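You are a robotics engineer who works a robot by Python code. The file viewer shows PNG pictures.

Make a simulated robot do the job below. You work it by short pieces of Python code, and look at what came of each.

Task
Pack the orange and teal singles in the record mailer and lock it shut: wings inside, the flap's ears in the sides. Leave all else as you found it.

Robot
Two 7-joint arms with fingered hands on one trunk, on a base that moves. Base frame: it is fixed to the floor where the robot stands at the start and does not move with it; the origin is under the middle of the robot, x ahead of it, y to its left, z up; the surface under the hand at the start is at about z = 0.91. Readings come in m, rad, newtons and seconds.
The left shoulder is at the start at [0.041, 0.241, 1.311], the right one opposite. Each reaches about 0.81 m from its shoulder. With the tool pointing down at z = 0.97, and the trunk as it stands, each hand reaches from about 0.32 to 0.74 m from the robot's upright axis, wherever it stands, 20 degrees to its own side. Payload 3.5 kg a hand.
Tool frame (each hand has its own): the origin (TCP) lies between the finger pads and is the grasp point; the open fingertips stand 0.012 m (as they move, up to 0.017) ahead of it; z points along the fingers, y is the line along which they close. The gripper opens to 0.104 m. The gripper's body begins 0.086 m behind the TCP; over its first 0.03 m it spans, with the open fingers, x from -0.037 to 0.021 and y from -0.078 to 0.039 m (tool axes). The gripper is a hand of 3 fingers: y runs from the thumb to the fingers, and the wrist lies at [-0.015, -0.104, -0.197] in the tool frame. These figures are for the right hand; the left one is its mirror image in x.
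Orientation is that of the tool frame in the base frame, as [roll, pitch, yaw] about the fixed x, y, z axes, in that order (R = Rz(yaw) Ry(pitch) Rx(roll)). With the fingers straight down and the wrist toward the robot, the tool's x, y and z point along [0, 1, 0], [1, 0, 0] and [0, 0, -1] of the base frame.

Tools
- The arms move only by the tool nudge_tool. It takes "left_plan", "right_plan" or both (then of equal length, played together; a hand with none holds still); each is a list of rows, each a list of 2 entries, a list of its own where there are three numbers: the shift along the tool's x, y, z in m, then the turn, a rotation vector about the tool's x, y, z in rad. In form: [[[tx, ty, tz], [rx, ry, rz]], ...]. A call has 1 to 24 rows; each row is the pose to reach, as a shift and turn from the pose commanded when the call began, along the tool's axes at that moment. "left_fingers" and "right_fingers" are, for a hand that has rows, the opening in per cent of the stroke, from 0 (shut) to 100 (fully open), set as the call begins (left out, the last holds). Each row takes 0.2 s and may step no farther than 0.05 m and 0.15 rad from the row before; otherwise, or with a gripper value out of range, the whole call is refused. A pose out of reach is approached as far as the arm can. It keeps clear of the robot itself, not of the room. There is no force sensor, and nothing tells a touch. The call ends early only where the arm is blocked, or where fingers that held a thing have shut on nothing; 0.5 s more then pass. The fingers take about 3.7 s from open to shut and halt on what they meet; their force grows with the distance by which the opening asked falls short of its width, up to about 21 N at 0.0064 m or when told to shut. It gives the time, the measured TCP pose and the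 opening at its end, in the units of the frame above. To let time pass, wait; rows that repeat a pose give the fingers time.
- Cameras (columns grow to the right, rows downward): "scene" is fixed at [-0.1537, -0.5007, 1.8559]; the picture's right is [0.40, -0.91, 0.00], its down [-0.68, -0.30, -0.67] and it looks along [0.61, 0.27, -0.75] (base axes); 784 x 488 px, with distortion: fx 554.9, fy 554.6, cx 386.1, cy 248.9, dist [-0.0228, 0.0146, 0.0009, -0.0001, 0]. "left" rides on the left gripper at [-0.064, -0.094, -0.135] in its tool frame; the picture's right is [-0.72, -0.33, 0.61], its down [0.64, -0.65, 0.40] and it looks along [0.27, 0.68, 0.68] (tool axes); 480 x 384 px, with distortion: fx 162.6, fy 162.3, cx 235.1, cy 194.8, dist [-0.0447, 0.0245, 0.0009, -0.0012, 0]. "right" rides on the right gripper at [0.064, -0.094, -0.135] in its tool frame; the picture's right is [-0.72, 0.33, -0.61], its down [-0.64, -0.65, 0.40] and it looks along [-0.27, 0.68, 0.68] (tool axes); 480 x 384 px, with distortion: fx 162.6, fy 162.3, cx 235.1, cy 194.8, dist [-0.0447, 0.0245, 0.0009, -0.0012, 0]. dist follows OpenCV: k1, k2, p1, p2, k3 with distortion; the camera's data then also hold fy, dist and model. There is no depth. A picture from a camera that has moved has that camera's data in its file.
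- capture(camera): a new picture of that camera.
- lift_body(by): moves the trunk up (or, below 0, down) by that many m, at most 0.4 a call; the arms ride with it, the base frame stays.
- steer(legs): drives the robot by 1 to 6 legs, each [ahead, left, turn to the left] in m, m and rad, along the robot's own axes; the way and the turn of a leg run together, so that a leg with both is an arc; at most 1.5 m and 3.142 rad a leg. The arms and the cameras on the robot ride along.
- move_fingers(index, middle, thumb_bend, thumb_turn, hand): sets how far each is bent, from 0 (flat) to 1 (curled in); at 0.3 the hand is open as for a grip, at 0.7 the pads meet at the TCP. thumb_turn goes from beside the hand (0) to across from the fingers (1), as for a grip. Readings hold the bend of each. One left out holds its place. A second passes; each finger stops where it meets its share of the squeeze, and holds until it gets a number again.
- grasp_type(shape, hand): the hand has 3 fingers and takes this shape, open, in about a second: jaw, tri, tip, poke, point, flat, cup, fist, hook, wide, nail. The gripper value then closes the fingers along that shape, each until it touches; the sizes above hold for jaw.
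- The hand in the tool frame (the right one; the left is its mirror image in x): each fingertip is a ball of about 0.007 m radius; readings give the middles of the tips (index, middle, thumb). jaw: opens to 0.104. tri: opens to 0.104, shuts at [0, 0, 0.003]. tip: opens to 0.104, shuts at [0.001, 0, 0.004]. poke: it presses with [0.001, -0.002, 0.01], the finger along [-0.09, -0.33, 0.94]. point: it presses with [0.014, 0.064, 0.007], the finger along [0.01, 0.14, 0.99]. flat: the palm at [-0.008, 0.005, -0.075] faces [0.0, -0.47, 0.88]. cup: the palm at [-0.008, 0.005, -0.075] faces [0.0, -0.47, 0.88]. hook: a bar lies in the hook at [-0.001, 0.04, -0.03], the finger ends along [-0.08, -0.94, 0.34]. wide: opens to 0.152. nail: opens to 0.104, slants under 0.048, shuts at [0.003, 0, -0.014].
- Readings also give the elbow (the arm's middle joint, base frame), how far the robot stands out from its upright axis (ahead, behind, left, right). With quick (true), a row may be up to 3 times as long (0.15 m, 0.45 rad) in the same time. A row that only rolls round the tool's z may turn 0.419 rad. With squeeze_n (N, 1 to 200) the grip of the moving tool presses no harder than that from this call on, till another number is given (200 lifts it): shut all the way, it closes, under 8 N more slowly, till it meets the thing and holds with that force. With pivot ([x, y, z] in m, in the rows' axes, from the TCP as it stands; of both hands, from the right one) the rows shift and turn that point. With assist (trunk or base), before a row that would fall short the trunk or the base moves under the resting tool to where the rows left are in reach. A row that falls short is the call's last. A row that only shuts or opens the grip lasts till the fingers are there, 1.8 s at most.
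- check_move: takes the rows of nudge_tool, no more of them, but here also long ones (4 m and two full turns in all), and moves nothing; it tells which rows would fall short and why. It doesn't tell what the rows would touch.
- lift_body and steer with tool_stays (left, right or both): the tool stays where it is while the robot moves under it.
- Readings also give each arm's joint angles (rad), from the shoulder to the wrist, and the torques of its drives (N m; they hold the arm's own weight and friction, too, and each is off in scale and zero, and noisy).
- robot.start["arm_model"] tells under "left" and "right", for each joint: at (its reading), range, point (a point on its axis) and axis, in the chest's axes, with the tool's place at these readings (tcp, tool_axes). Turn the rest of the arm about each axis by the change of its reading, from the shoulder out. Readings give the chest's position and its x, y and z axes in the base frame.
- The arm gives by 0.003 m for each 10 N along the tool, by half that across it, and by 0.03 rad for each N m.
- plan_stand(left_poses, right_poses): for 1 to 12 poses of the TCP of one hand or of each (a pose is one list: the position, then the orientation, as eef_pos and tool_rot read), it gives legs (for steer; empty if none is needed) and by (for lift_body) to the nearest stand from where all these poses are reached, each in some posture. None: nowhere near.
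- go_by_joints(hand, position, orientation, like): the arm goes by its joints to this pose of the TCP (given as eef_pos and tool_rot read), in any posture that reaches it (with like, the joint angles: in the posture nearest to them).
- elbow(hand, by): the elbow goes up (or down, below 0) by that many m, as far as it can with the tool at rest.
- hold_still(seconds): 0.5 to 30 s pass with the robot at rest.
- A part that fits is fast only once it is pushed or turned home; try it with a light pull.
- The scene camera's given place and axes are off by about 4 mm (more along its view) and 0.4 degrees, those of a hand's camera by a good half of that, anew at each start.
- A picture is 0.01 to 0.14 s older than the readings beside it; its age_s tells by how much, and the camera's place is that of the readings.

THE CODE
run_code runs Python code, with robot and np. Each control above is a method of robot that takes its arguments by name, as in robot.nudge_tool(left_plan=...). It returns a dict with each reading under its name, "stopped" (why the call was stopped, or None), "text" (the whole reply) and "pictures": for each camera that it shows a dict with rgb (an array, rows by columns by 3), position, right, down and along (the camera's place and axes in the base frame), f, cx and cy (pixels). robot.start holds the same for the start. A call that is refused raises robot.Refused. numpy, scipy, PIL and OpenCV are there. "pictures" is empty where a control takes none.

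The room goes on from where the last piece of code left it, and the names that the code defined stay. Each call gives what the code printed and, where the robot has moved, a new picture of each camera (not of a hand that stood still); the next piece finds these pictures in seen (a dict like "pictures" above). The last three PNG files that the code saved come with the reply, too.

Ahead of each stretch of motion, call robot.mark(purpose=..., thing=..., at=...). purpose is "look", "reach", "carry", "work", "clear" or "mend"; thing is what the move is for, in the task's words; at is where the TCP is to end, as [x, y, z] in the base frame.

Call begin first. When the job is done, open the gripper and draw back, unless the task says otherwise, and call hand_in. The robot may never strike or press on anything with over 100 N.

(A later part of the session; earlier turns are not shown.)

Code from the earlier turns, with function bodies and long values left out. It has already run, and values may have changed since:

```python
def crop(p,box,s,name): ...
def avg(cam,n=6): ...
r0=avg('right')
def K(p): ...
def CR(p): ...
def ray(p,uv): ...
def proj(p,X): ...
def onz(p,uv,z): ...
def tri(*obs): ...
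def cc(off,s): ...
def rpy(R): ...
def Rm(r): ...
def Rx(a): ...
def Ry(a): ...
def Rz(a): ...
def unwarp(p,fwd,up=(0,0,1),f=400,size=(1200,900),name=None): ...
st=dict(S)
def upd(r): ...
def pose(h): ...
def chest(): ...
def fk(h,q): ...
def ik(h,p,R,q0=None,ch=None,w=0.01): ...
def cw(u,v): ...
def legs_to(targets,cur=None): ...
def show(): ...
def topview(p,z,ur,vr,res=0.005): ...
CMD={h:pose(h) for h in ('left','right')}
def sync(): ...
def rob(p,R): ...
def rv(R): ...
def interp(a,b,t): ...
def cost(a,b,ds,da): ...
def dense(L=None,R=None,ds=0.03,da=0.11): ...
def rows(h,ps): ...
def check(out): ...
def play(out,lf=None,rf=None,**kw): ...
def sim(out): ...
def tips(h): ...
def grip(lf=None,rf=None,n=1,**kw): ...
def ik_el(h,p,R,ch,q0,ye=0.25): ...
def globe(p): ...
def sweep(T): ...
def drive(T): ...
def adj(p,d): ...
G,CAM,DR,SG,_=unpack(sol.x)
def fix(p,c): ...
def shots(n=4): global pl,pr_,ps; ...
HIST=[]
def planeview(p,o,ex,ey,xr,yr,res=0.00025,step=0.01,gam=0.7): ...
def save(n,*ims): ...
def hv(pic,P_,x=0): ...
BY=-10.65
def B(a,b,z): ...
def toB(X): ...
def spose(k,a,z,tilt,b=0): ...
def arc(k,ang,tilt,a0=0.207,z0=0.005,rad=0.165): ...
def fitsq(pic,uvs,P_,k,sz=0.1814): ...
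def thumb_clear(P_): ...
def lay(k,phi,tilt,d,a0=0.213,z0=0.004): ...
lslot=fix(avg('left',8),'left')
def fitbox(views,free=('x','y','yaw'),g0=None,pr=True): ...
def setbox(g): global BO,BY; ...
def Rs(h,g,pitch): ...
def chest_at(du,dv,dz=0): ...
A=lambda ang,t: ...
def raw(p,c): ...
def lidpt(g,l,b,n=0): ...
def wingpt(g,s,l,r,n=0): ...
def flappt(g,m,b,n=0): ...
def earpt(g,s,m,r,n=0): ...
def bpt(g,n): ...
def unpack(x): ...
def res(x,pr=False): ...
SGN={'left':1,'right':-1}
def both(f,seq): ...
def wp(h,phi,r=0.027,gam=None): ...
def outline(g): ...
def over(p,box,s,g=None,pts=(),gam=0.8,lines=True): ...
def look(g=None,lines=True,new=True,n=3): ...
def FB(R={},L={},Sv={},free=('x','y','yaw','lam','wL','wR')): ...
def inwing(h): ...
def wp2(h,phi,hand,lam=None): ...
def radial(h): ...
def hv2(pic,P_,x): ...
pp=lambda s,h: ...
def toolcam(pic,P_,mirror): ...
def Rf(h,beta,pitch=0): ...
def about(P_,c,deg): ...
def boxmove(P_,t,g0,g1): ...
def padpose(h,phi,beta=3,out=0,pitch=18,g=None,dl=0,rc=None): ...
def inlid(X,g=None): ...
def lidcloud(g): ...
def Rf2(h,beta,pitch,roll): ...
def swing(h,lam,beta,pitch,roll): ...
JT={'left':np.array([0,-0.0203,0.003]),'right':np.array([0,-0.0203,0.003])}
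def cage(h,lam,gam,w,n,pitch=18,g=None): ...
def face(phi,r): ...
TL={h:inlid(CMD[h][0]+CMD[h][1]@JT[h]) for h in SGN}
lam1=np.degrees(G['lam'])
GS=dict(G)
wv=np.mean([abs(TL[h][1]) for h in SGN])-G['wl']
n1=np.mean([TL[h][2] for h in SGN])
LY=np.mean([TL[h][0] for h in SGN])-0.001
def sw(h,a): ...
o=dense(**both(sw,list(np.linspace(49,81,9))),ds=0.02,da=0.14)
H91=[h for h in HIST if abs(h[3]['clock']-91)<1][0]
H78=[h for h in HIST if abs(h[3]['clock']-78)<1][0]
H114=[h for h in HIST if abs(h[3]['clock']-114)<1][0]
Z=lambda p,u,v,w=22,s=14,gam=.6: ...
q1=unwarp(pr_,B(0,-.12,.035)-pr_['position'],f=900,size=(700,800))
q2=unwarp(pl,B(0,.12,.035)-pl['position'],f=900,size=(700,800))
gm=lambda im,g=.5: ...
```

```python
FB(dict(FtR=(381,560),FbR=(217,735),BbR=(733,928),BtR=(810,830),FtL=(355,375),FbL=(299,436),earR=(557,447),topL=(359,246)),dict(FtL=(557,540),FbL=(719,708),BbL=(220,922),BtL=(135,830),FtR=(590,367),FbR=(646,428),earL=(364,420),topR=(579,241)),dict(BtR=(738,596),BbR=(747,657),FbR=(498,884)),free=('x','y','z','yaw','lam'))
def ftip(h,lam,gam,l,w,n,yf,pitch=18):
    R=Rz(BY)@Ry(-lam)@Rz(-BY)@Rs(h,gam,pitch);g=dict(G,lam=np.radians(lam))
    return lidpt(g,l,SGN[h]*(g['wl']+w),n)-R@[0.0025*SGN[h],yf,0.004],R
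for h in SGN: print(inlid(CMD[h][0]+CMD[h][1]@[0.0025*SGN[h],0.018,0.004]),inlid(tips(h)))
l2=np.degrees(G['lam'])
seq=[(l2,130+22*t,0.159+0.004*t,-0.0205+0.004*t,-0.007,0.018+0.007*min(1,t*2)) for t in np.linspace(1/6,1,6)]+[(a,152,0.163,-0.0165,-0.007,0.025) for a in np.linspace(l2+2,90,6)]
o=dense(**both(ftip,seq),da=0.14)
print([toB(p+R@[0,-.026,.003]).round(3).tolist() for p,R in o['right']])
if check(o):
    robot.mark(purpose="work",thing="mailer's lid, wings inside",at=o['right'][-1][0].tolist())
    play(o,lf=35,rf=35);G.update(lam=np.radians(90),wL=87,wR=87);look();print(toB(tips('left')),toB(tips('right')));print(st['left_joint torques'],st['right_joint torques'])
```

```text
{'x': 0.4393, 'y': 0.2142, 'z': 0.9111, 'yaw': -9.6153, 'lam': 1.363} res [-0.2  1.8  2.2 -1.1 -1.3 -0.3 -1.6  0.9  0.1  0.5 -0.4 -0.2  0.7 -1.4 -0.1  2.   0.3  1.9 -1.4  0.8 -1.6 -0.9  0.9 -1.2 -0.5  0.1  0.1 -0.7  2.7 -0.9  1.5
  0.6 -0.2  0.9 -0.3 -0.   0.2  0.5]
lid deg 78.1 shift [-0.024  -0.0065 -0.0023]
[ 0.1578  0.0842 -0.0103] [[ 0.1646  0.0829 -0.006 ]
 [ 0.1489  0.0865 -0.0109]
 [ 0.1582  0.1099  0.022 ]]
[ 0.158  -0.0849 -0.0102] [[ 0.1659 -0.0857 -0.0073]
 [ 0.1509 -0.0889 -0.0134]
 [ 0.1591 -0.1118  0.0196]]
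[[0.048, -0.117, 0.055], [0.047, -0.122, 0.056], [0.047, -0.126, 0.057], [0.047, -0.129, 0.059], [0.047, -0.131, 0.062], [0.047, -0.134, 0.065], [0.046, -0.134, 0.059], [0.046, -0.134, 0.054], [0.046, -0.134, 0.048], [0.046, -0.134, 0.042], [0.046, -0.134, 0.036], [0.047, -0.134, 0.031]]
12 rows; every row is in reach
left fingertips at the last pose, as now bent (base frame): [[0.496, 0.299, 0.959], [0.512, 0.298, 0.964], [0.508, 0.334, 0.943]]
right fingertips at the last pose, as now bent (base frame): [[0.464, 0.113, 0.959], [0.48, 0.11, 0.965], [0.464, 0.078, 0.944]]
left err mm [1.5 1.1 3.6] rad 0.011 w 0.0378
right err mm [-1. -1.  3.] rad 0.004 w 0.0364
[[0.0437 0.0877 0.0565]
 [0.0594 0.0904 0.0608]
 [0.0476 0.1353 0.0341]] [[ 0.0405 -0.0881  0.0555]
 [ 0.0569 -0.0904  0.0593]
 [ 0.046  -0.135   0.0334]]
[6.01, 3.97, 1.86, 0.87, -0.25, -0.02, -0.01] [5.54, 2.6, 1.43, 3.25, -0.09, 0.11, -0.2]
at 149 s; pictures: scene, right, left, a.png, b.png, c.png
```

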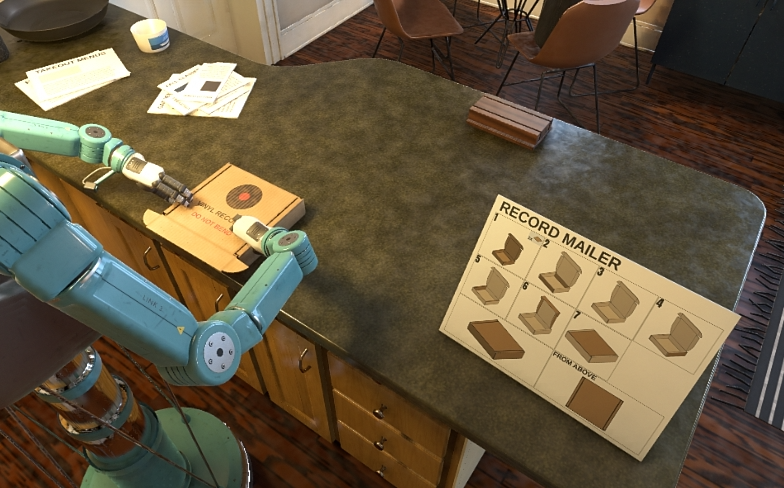

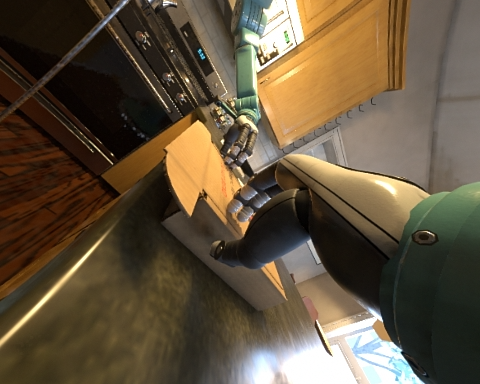

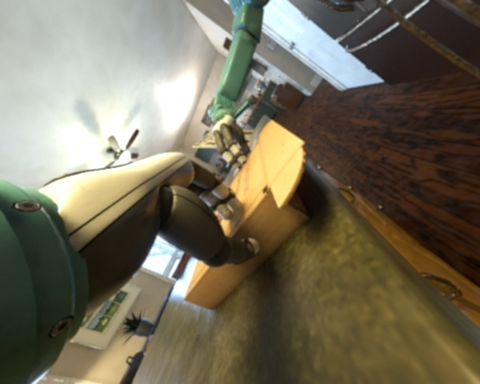

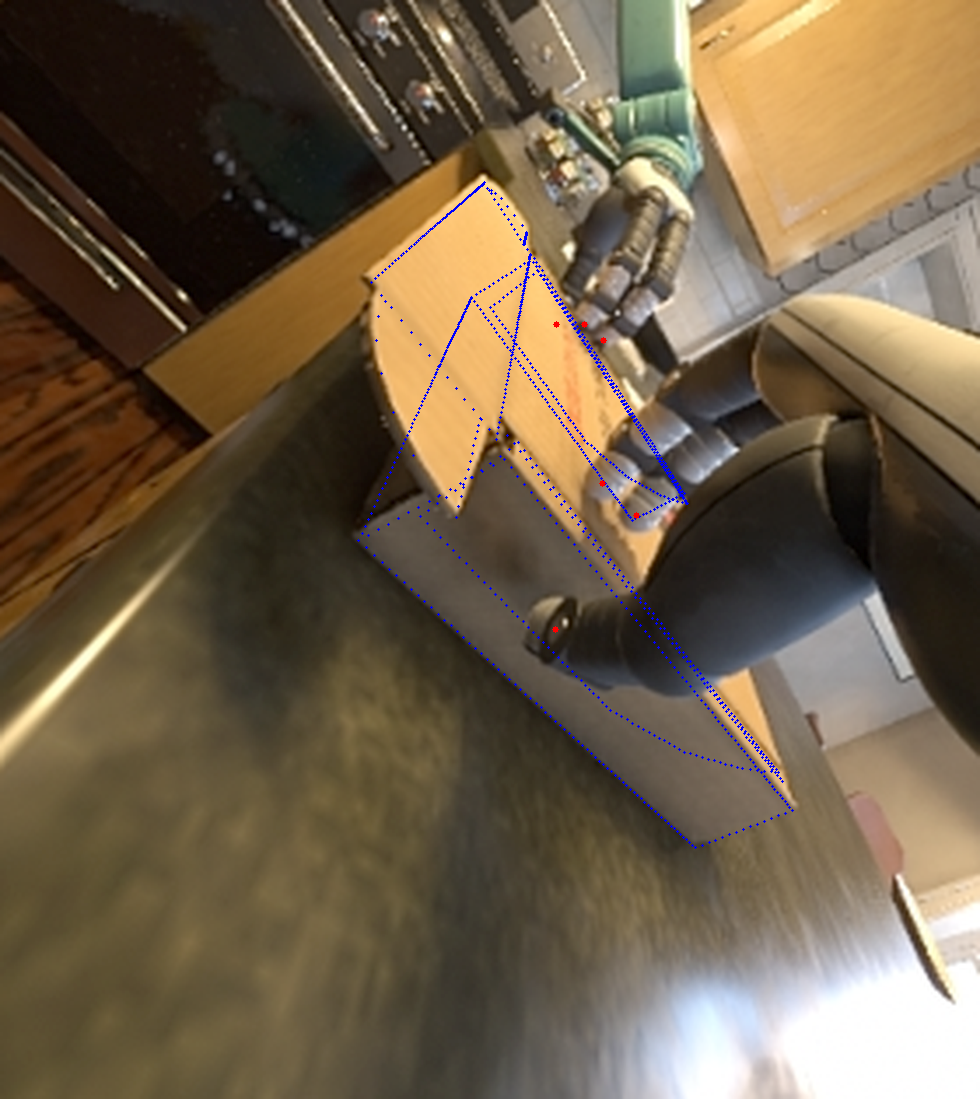

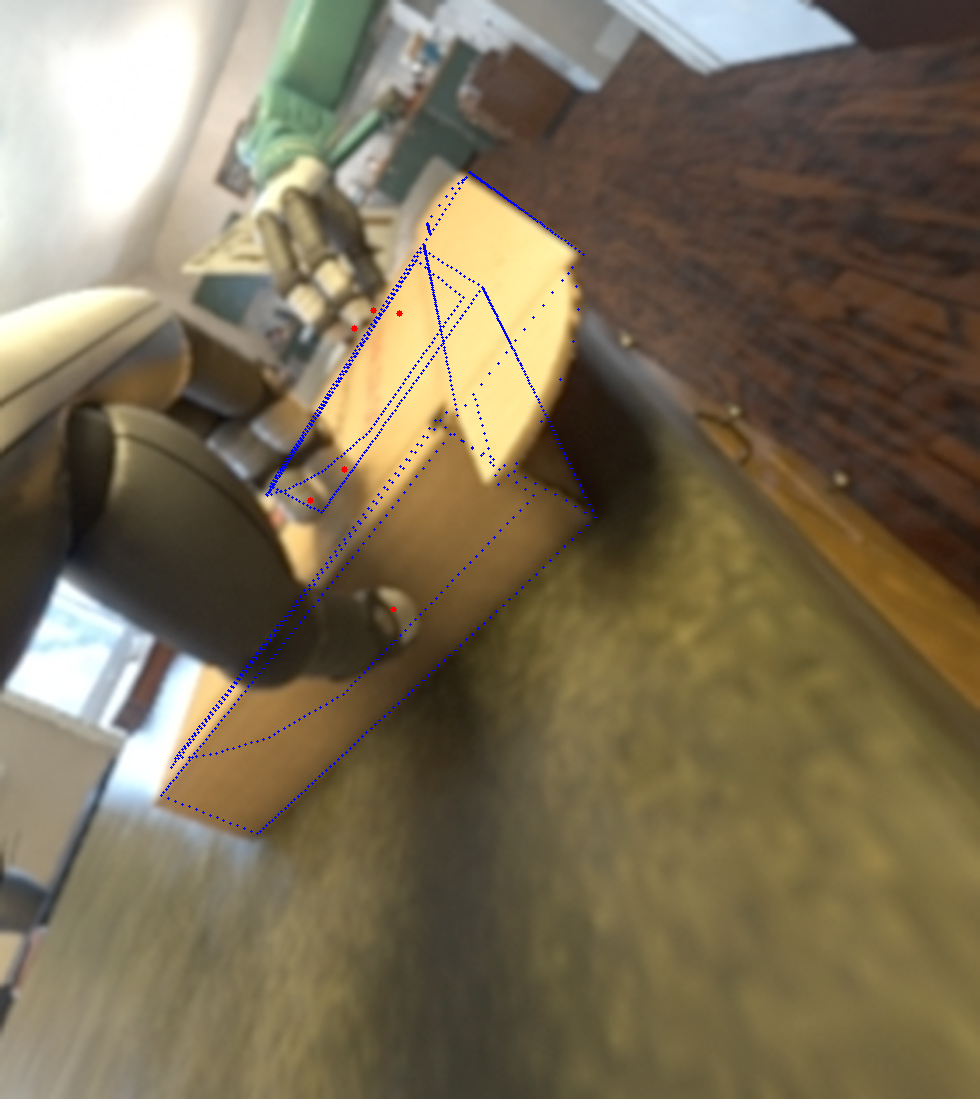

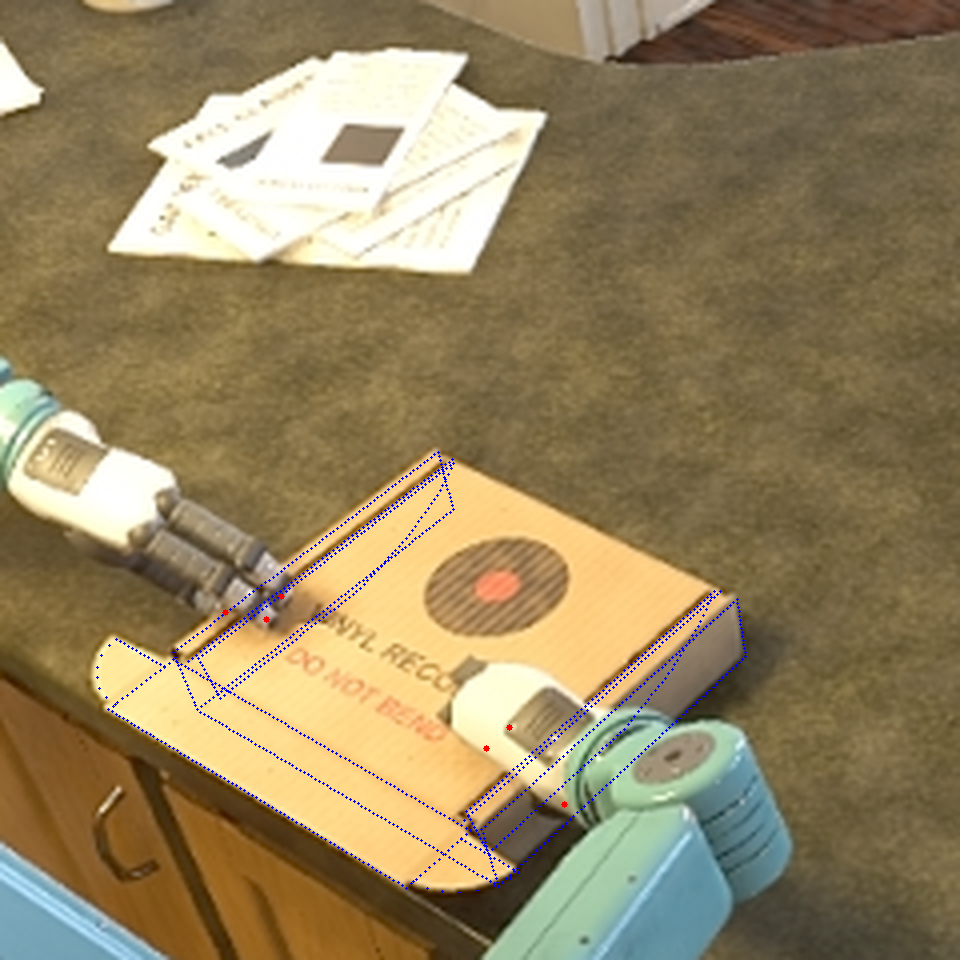

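```python
FB(dict(FbR=(355,538),BbR=(695,849),BtR=(794,810),earR=(458,519),topR=(364,283)),dict(FbL=(591,520),BbL=(257,841),BtL=(155,802),earL=(492,487),topL=(582,259)),dict(BtR=(738,596),BbR=(747,657),FtL=(170,653),earL=(113,638),topL=(108,709),topR=(410,888),earR=(519,873)),free=('x','y','z','yaw','lam'))
for h in SGN: JT[h]=np.array([0,-0.026,0.003])
def earp(h,phi,r,gam,pitch,n=-0.0085,m=0.017,fa=0,db=0,lam=90):
    g=dict(G,lam=np.radians(lam),fa=fa,eL=phi,eR=phi);R=Rz(BY)@Ry(-90)@Rz(-BY)@Rs(h,gam,pitch)
    return earpt(g,SGN[h],m,r,n)+Rz(BY)@[0,SGN[h]*db,0]-R@JT[h],R
W={k:[(CMD[h][0]+Rz(BY)@[-0.01,SGN[h]*0.004,0.03],CMD[h][1]),(CMD[h][0]+Rz(BY)@[-0.03,SGN[h]*0.008,0.045],CMD[h][1]),earp(h,0,.033,152,28,-0.022)] for k,h in (('L','left'),('R','right'))}
EA=[(p,.033-.008*p/95,152-17*p/95,28) for p in np.linspace(0,95,13)]
F2=both(earp,EA);o=dense(L=W['L']+F2['L'],R=W['R']+F2['R'],ds=0.02);sim(o)
if check(o):
    robot.mark(purpose="reach",thing="flap's ears",at=W['R'][-1][0].tolist())
    play(dense(**W,ds=0.012));look();print(toB(tips('left')),toB(tips('right')))
```

```text
{'x': 0.4399, 'y': 0.2145, 'z': 0.9115, 'yaw': -9.693, 'lam': 1.5727} res [ 1.8  0.6  0.5 -0.4 -0.2  0.1 -0.2 -0.4  2.3  0.2  0.6 -0.1 -0.2 -1.9  1.4 -1.6  1.3  0.5  0.1 -0.4 -0.2  0.7 -0.3 -0.2  0.9 -0.4  0.9  0.1  0.3 -0.  -0.8
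 -0.1 -0.2 -0.4]
lid deg 90.1 shift [-0.0234 -0.0061 -0.002 ]
left 18 [ 0.04  0.65 -0.74  1.46 -0.5   0.72  0.53] 0.0 elbow [0.21  0.682 1.162] chest-rel [ 0.052  0.407 -0.251]
right 18 [-0.11  0.35 -0.17  1.41  2.   -1.09 -2.26] 0.0 elbow [ 0.036 -0.044  1.127] chest-rel [ 0.016 -0.338 -0.287]
19 rows; every row is in reach
left fingertips at the last pose, as now bent (base frame): [[0.43, 0.301, 0.967], [0.445, 0.304, 0.972], [0.441, 0.338, 0.932]]
right fingertips at the last pose, as now bent (base frame): [[0.401, 0.137, 0.967], [0.414, 0.128, 0.972], [0.399, 0.097, 0.933]]
left err mm [-0.9  1.2 -2.2] rad 0.01 w 0.0378
right err mm [ 1.6 -0.5 -1. ] rad 0.003 w 0.0359
[[-0.0264  0.1036  0.088 ]
 [-0.011   0.1065  0.0955]
 [-0.022   0.1505  0.0672]] [[-0.024  -0.1023  0.0889]
 [-0.0086 -0.1057  0.0957]
 [-0.0189 -0.1496  0.0684]]
at 151 s; pictures: scene, right, left, a.png, b.png, c.png
```

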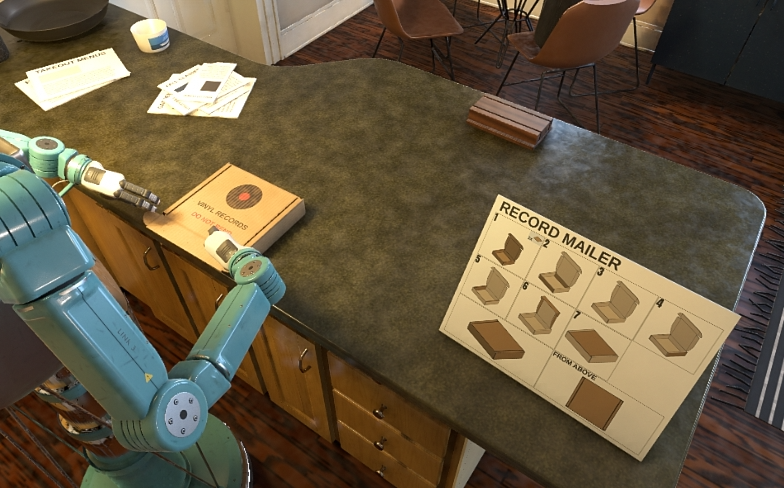

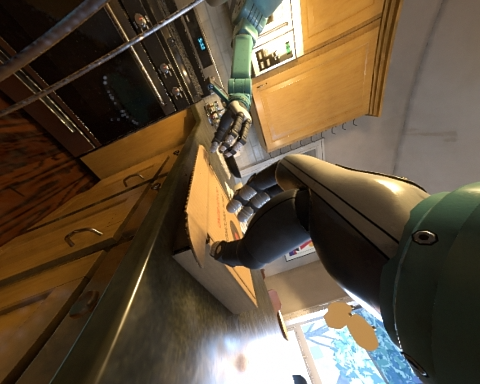

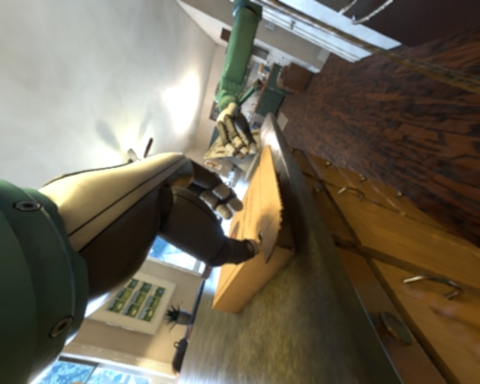

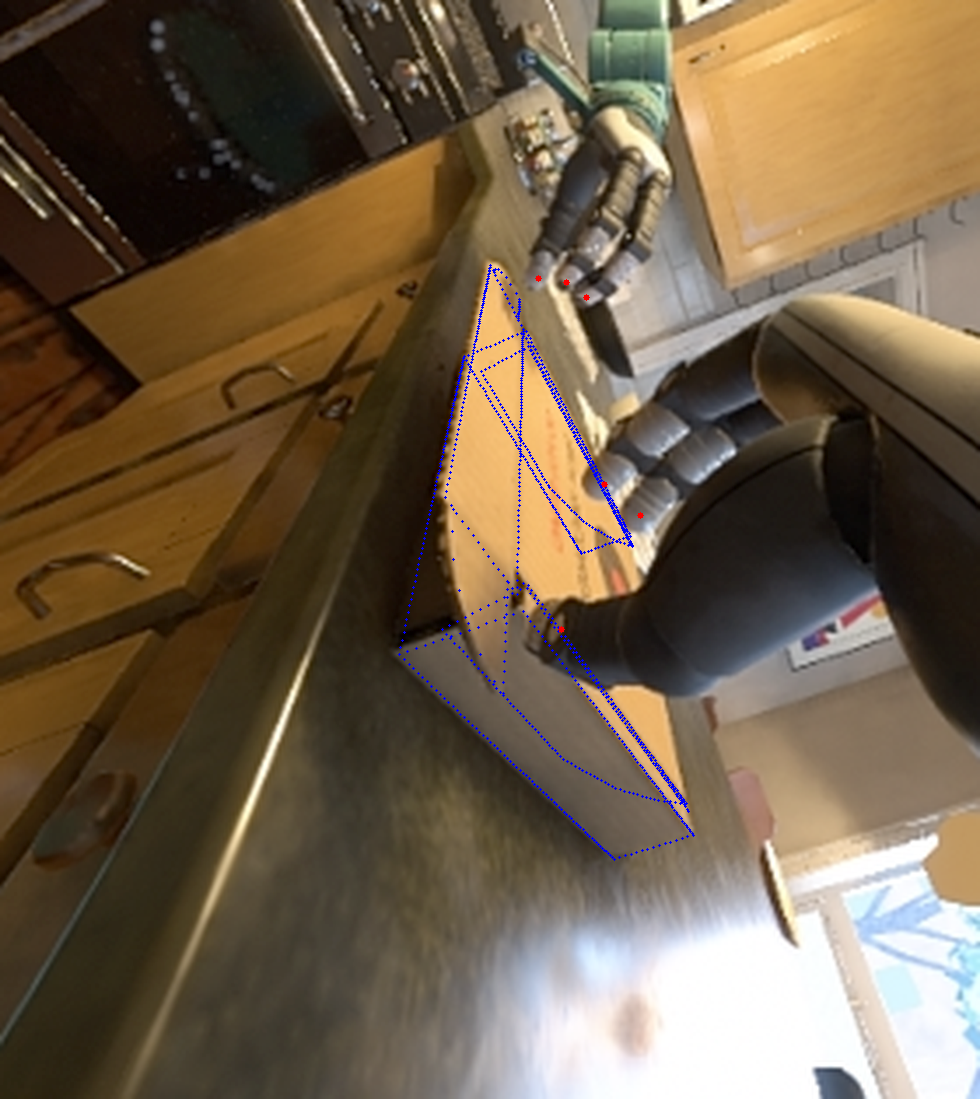

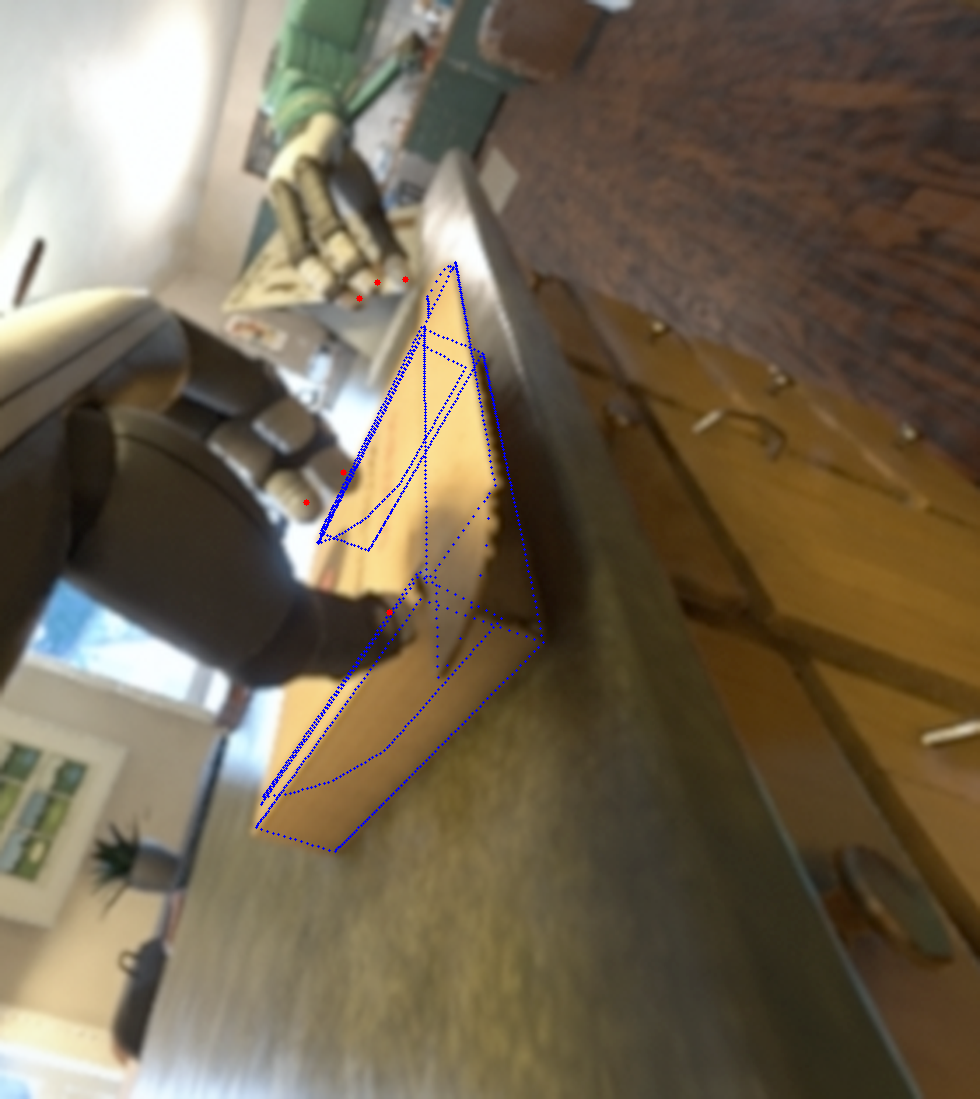

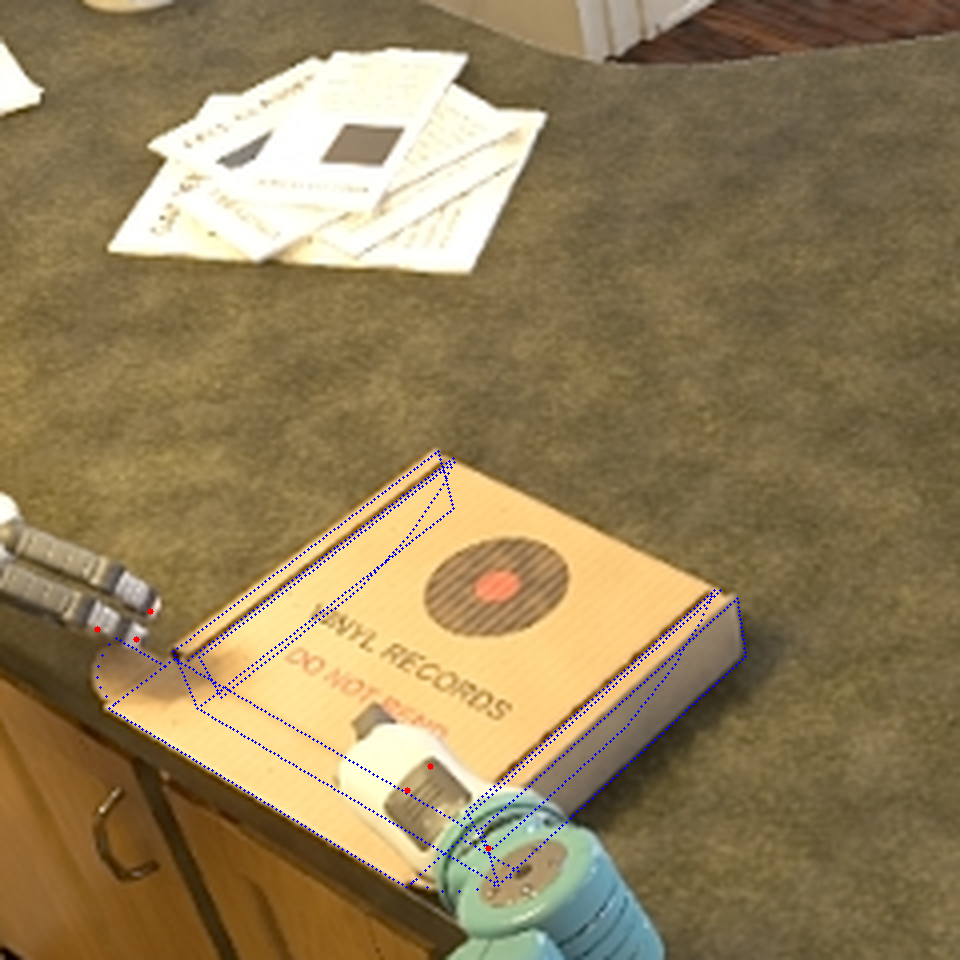

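```python
EA=[(0,.032,152,28,-0.014)]+[(p,.032-.0085*p/90,152-17*p/90,28) for p in np.linspace(0,90,12)]
o=dense(**both(earp,EA),ds=0.01)
robot.mark(purpose="work",thing="flap's ears",at=o['right'][-1][0].tolist())
play(o);G.update(eL=90,eR=90)
def earlook(new=True,lines=True,n=8):
    global qr,ql
    if new:shots(n)
    qr=unwarp(pr_,B(-0.012,-.118,.028)-pr_['position'],f=1500,size=(900,900));ql=unwarp(pl,B(-0.012,.118,.028)-pl['position'],f=1500,size=(900,900))
    T=np.vstack([tips('left'),tips('right')])
    for nm,q in (('a.png',qr),('b.png',ql)): save(nm,over(q,(0,0,900,900),1,lines=False,gam=.5),over(q,(0,0,900,900),1,pts=T,gam=.5)[:,100:800])
    save('c.png',over(ps,(130,150,320,300),5,lines=False))
earlook();print(toB(tips('left')),toB(tips('right')),toB(pl['position']),toB(pr_['position']))
```

```text
left err mm [0.4 0.6 0.9] rad 0.004 w 0.0378
right err mm [ 0.5  0.1 -1.2] rad 0.005 w 0.0374
[[-0.025   0.0867  0.0582]
 [-0.0095  0.0917  0.0645]
 [-0.0206  0.126   0.0251]] [[-0.0251 -0.0853  0.056 ]
 [-0.0097 -0.0906  0.0615]
 [-0.0196 -0.1256  0.0221]] [-0.1374  0.2401  0.039 ] [-0.141  -0.2359  0.0416]
at 154 s; pictures: scene, right, left, a.png, b.png, c.png
```

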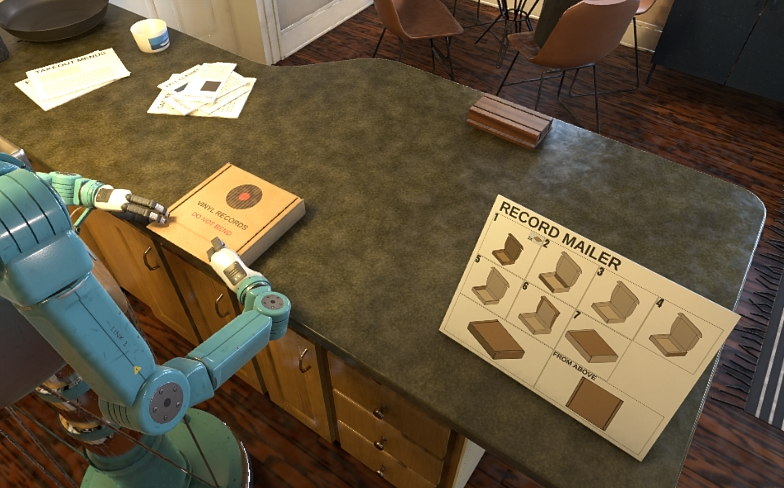

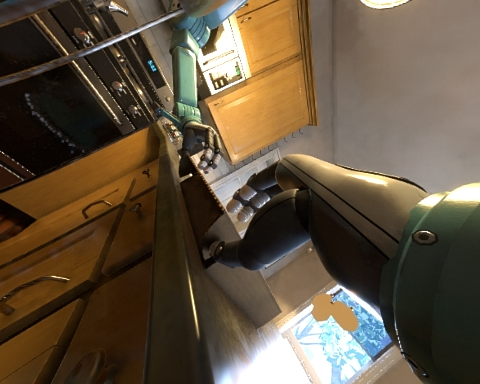

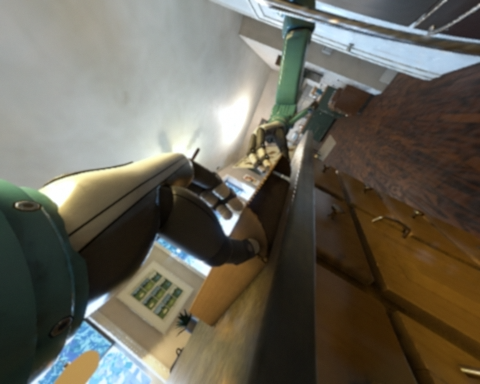

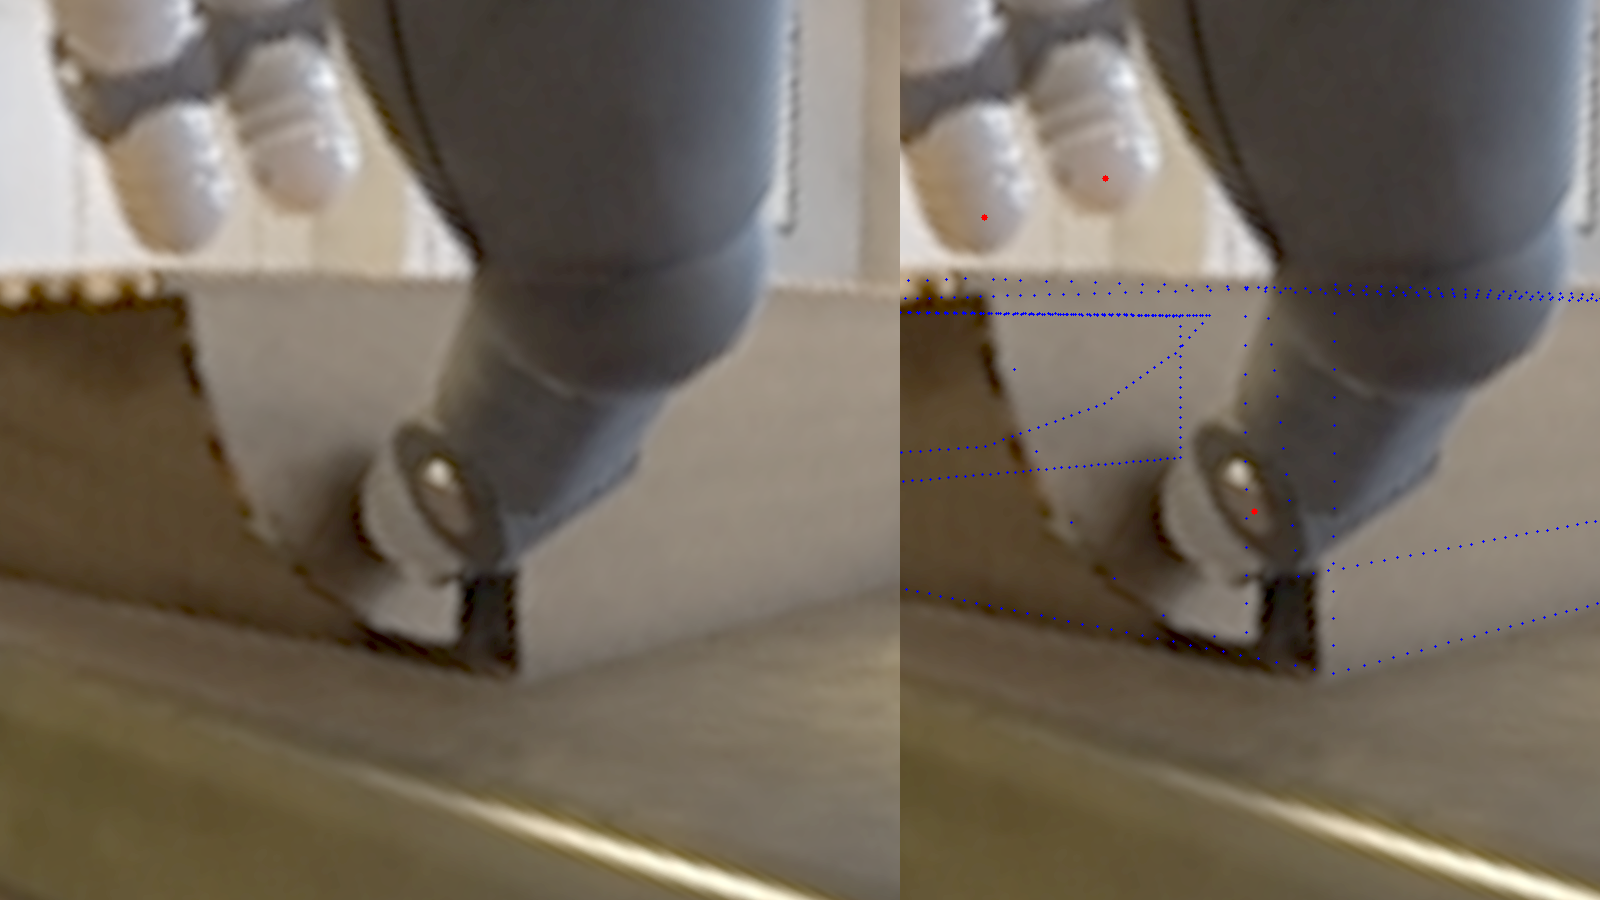

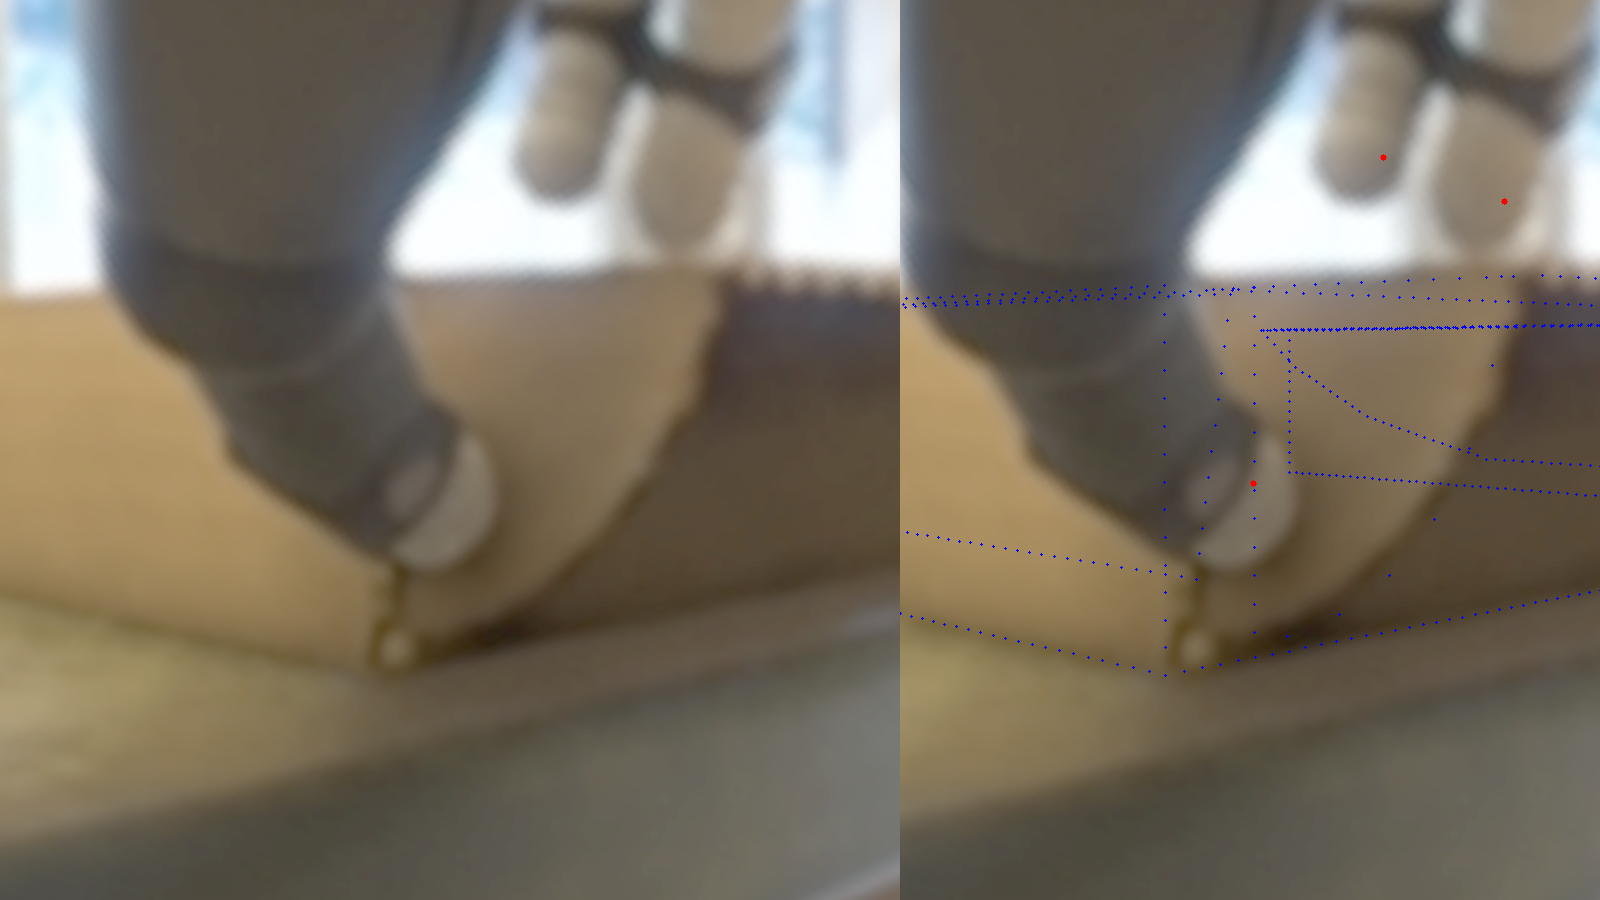

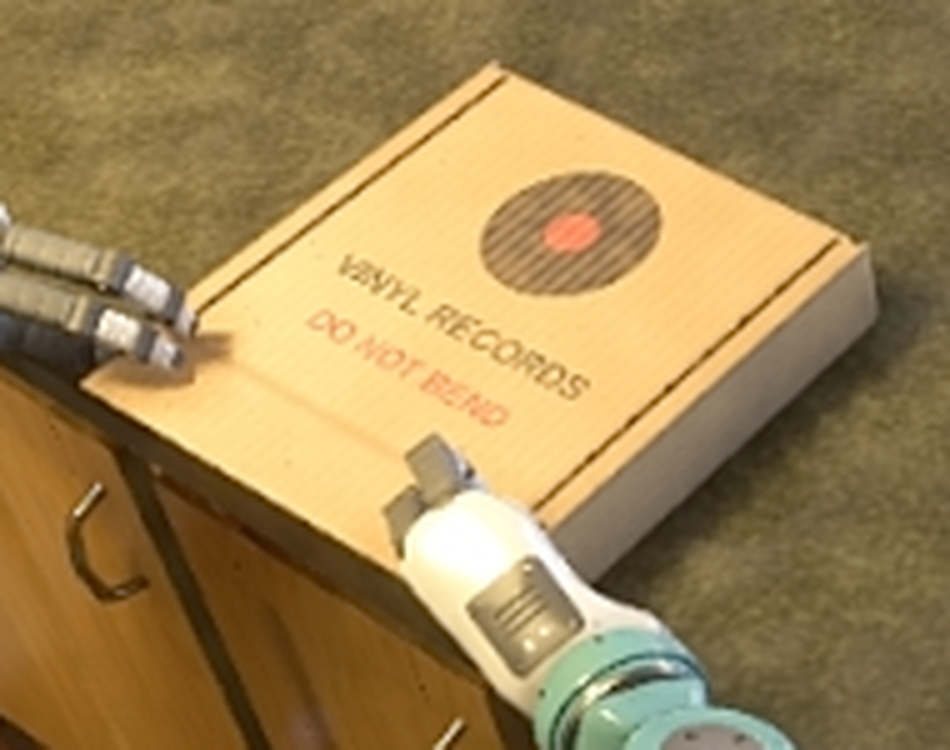

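```python
print(G)
earlook(new=True)
```

```text
{'x': np.float64(0.439899867379561), 'y': np.float64(0.21448050562220738), 'z': np.float64(0.9114617880713715), 'yaw': np.float64(-9.693022243504451), 'wo': np.float64(0.12083396773653744), 'wi': np.float64(0.10836365589724159), 'Dp': np.float64(0.21442004304254025), 'Di': np.float64(0.21498975614125426), 'H': np.float64(0.04746541894342943), 'Ha': np.float64(0.2122364685506488), 'lam': np.float64(1.5726996954519874), 'Ll': np.float64(0.21604211841797374), 'Lw': np.float64(0.20288770427802627), 'Lk': np.float64(0.08999472805963829), 'wl': np.float64(0.10513307913628256), 'ww': np.float64(0.037737353709601185), 'wf': np.float64(0.1161980537276366), 'le': np.float64(0.04095197996209115), 'Le': np.float64(0.22310017747336194), 'Lf': np.float64(0.047411223546025345), 'sz': np.float64(260.87244935137466), 'Lw2': np.float64(0.20729560696180588), 'wL': 87, 'wR': 87, 'fa': 0, 'eL': 90, 'eR': 90}
at 154 s; pictures: a.png, b.png, c.png
```

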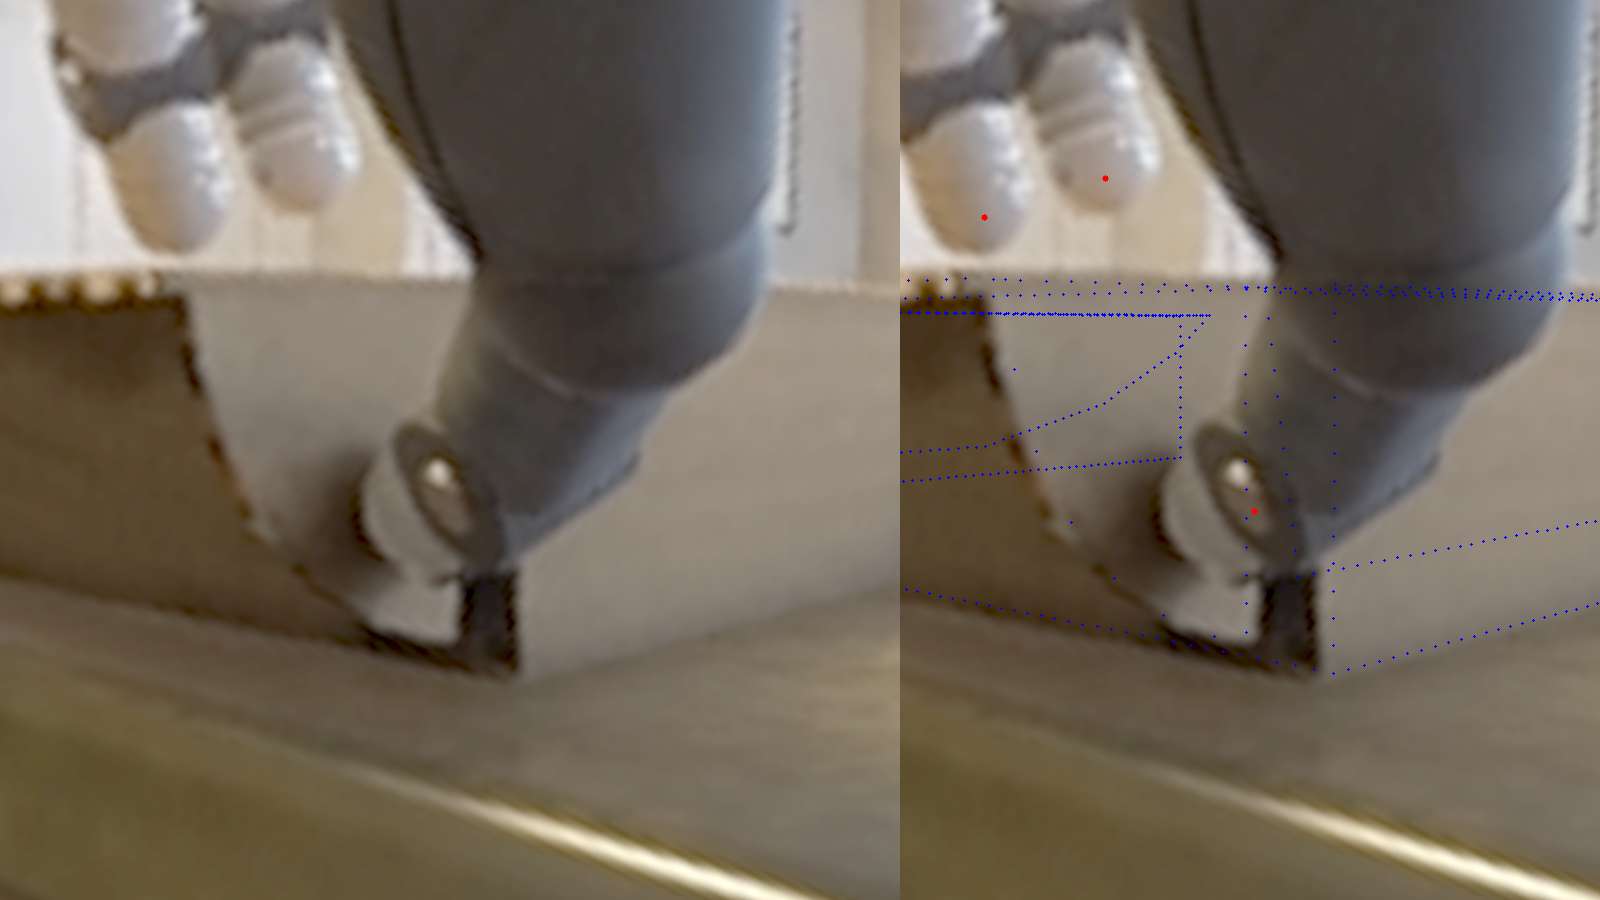

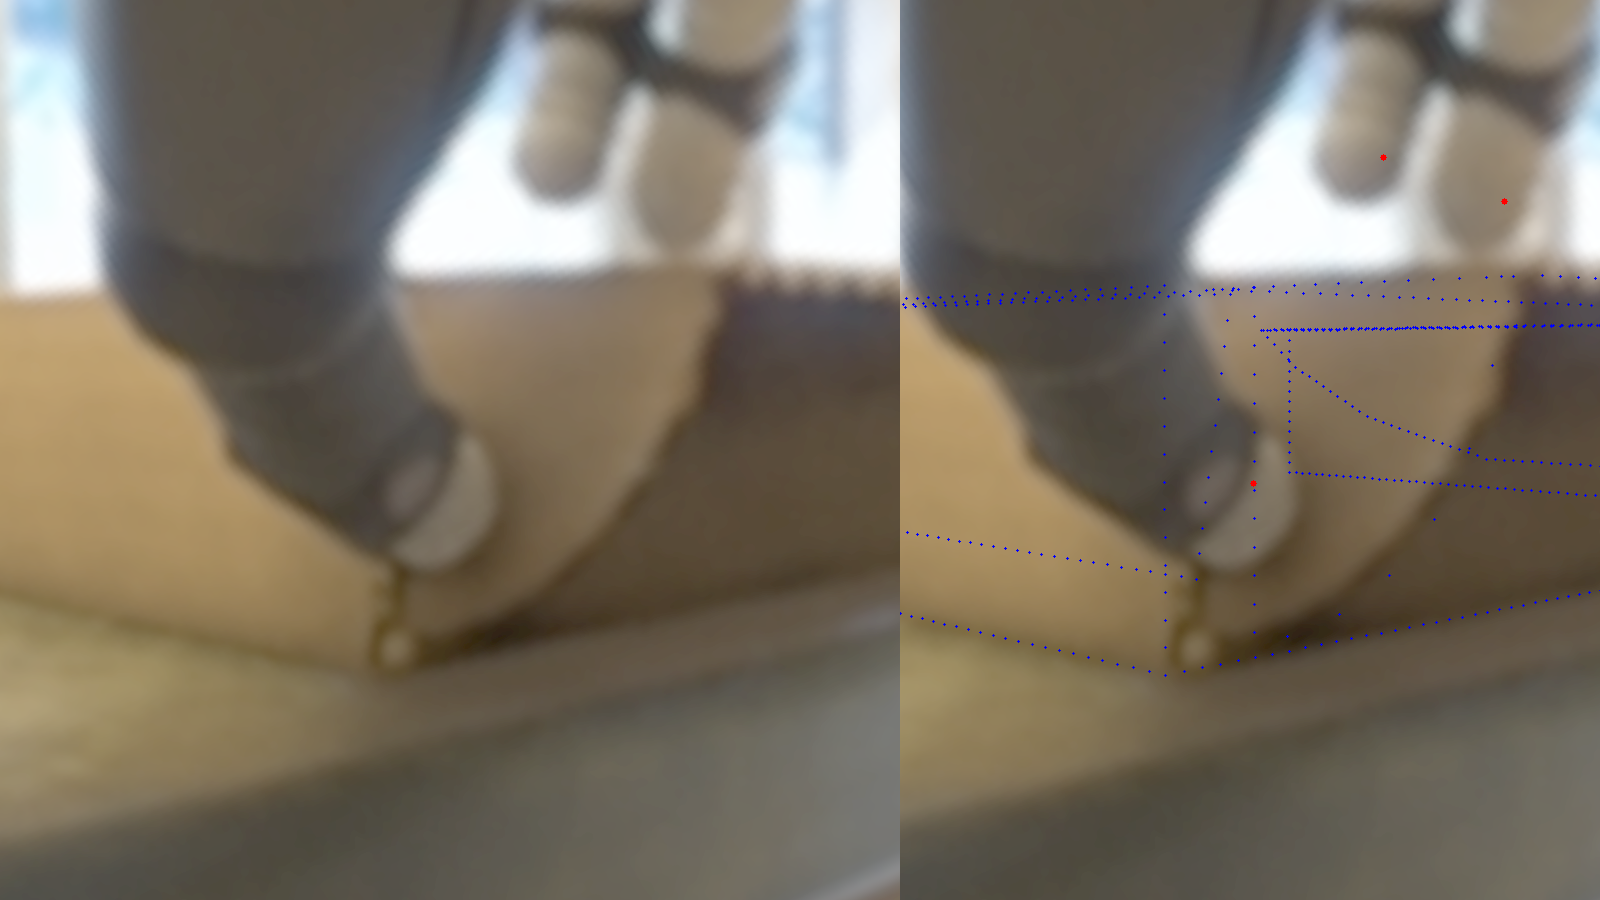

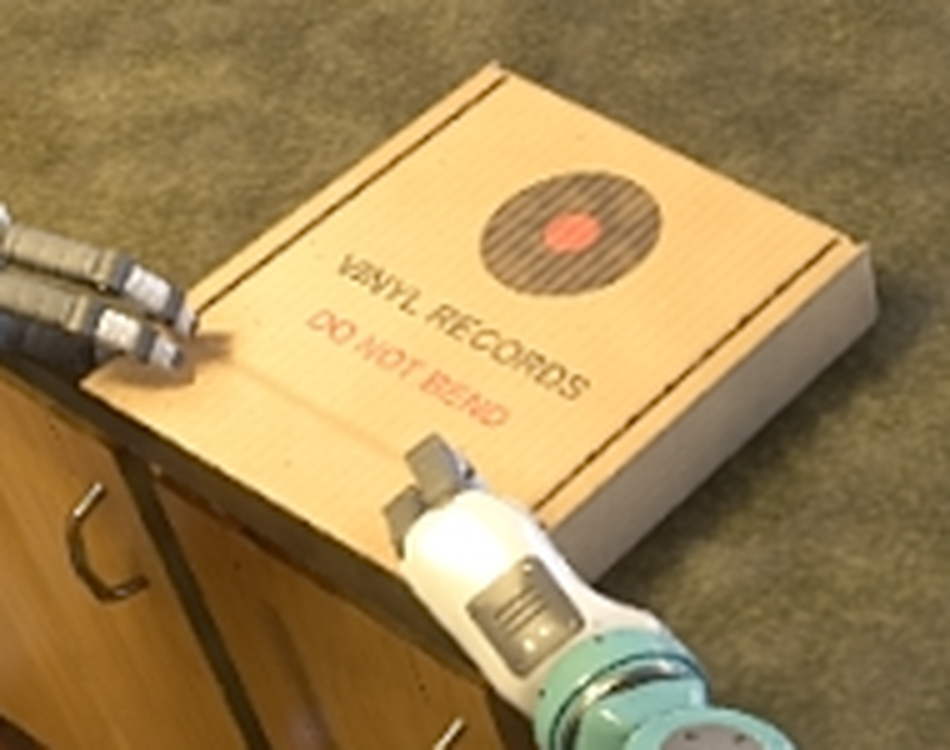

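```python
DB={'left':-0.0043,'right':-0.0025}
def ep(h,fa,db=None,**k): return earp(h,90,0.0235,135,28,fa=fa,db=DB[h] if db is None else db,**k)
o=dense(**both(ep,[2,5]))
print({h:len(v) for h,v in o.items()})
robot.mark(purpose='work',thing="the flap's ears",at=[float(x) for x in o['right'][-1][0]])
play(o)
for h in ('left','right'): print(h,[toB(t).round(4) for t in tips(h)])
G['fa']=3
earlook()
```

```text
{'left': 2, 'right': 2}
left err mm [1.  1.3 0.6] rad 0.006 w 0.0357
right err mm [1.6 0.2 0.7] rad 0.005 w 0.0363
left [array([-0.0224,  0.0832,  0.0564]), array([-0.0069,  0.0881,  0.0628]), array([-0.0182,  0.121 ,  0.0241])]
right [array([-0.0218, -0.0826,  0.0565]), array([-0.0064, -0.0879,  0.062 ]), array([-0.0167, -0.1219,  0.0229])]
at 155 s; pictures: scene, left, a.png, b.png, c.png
```

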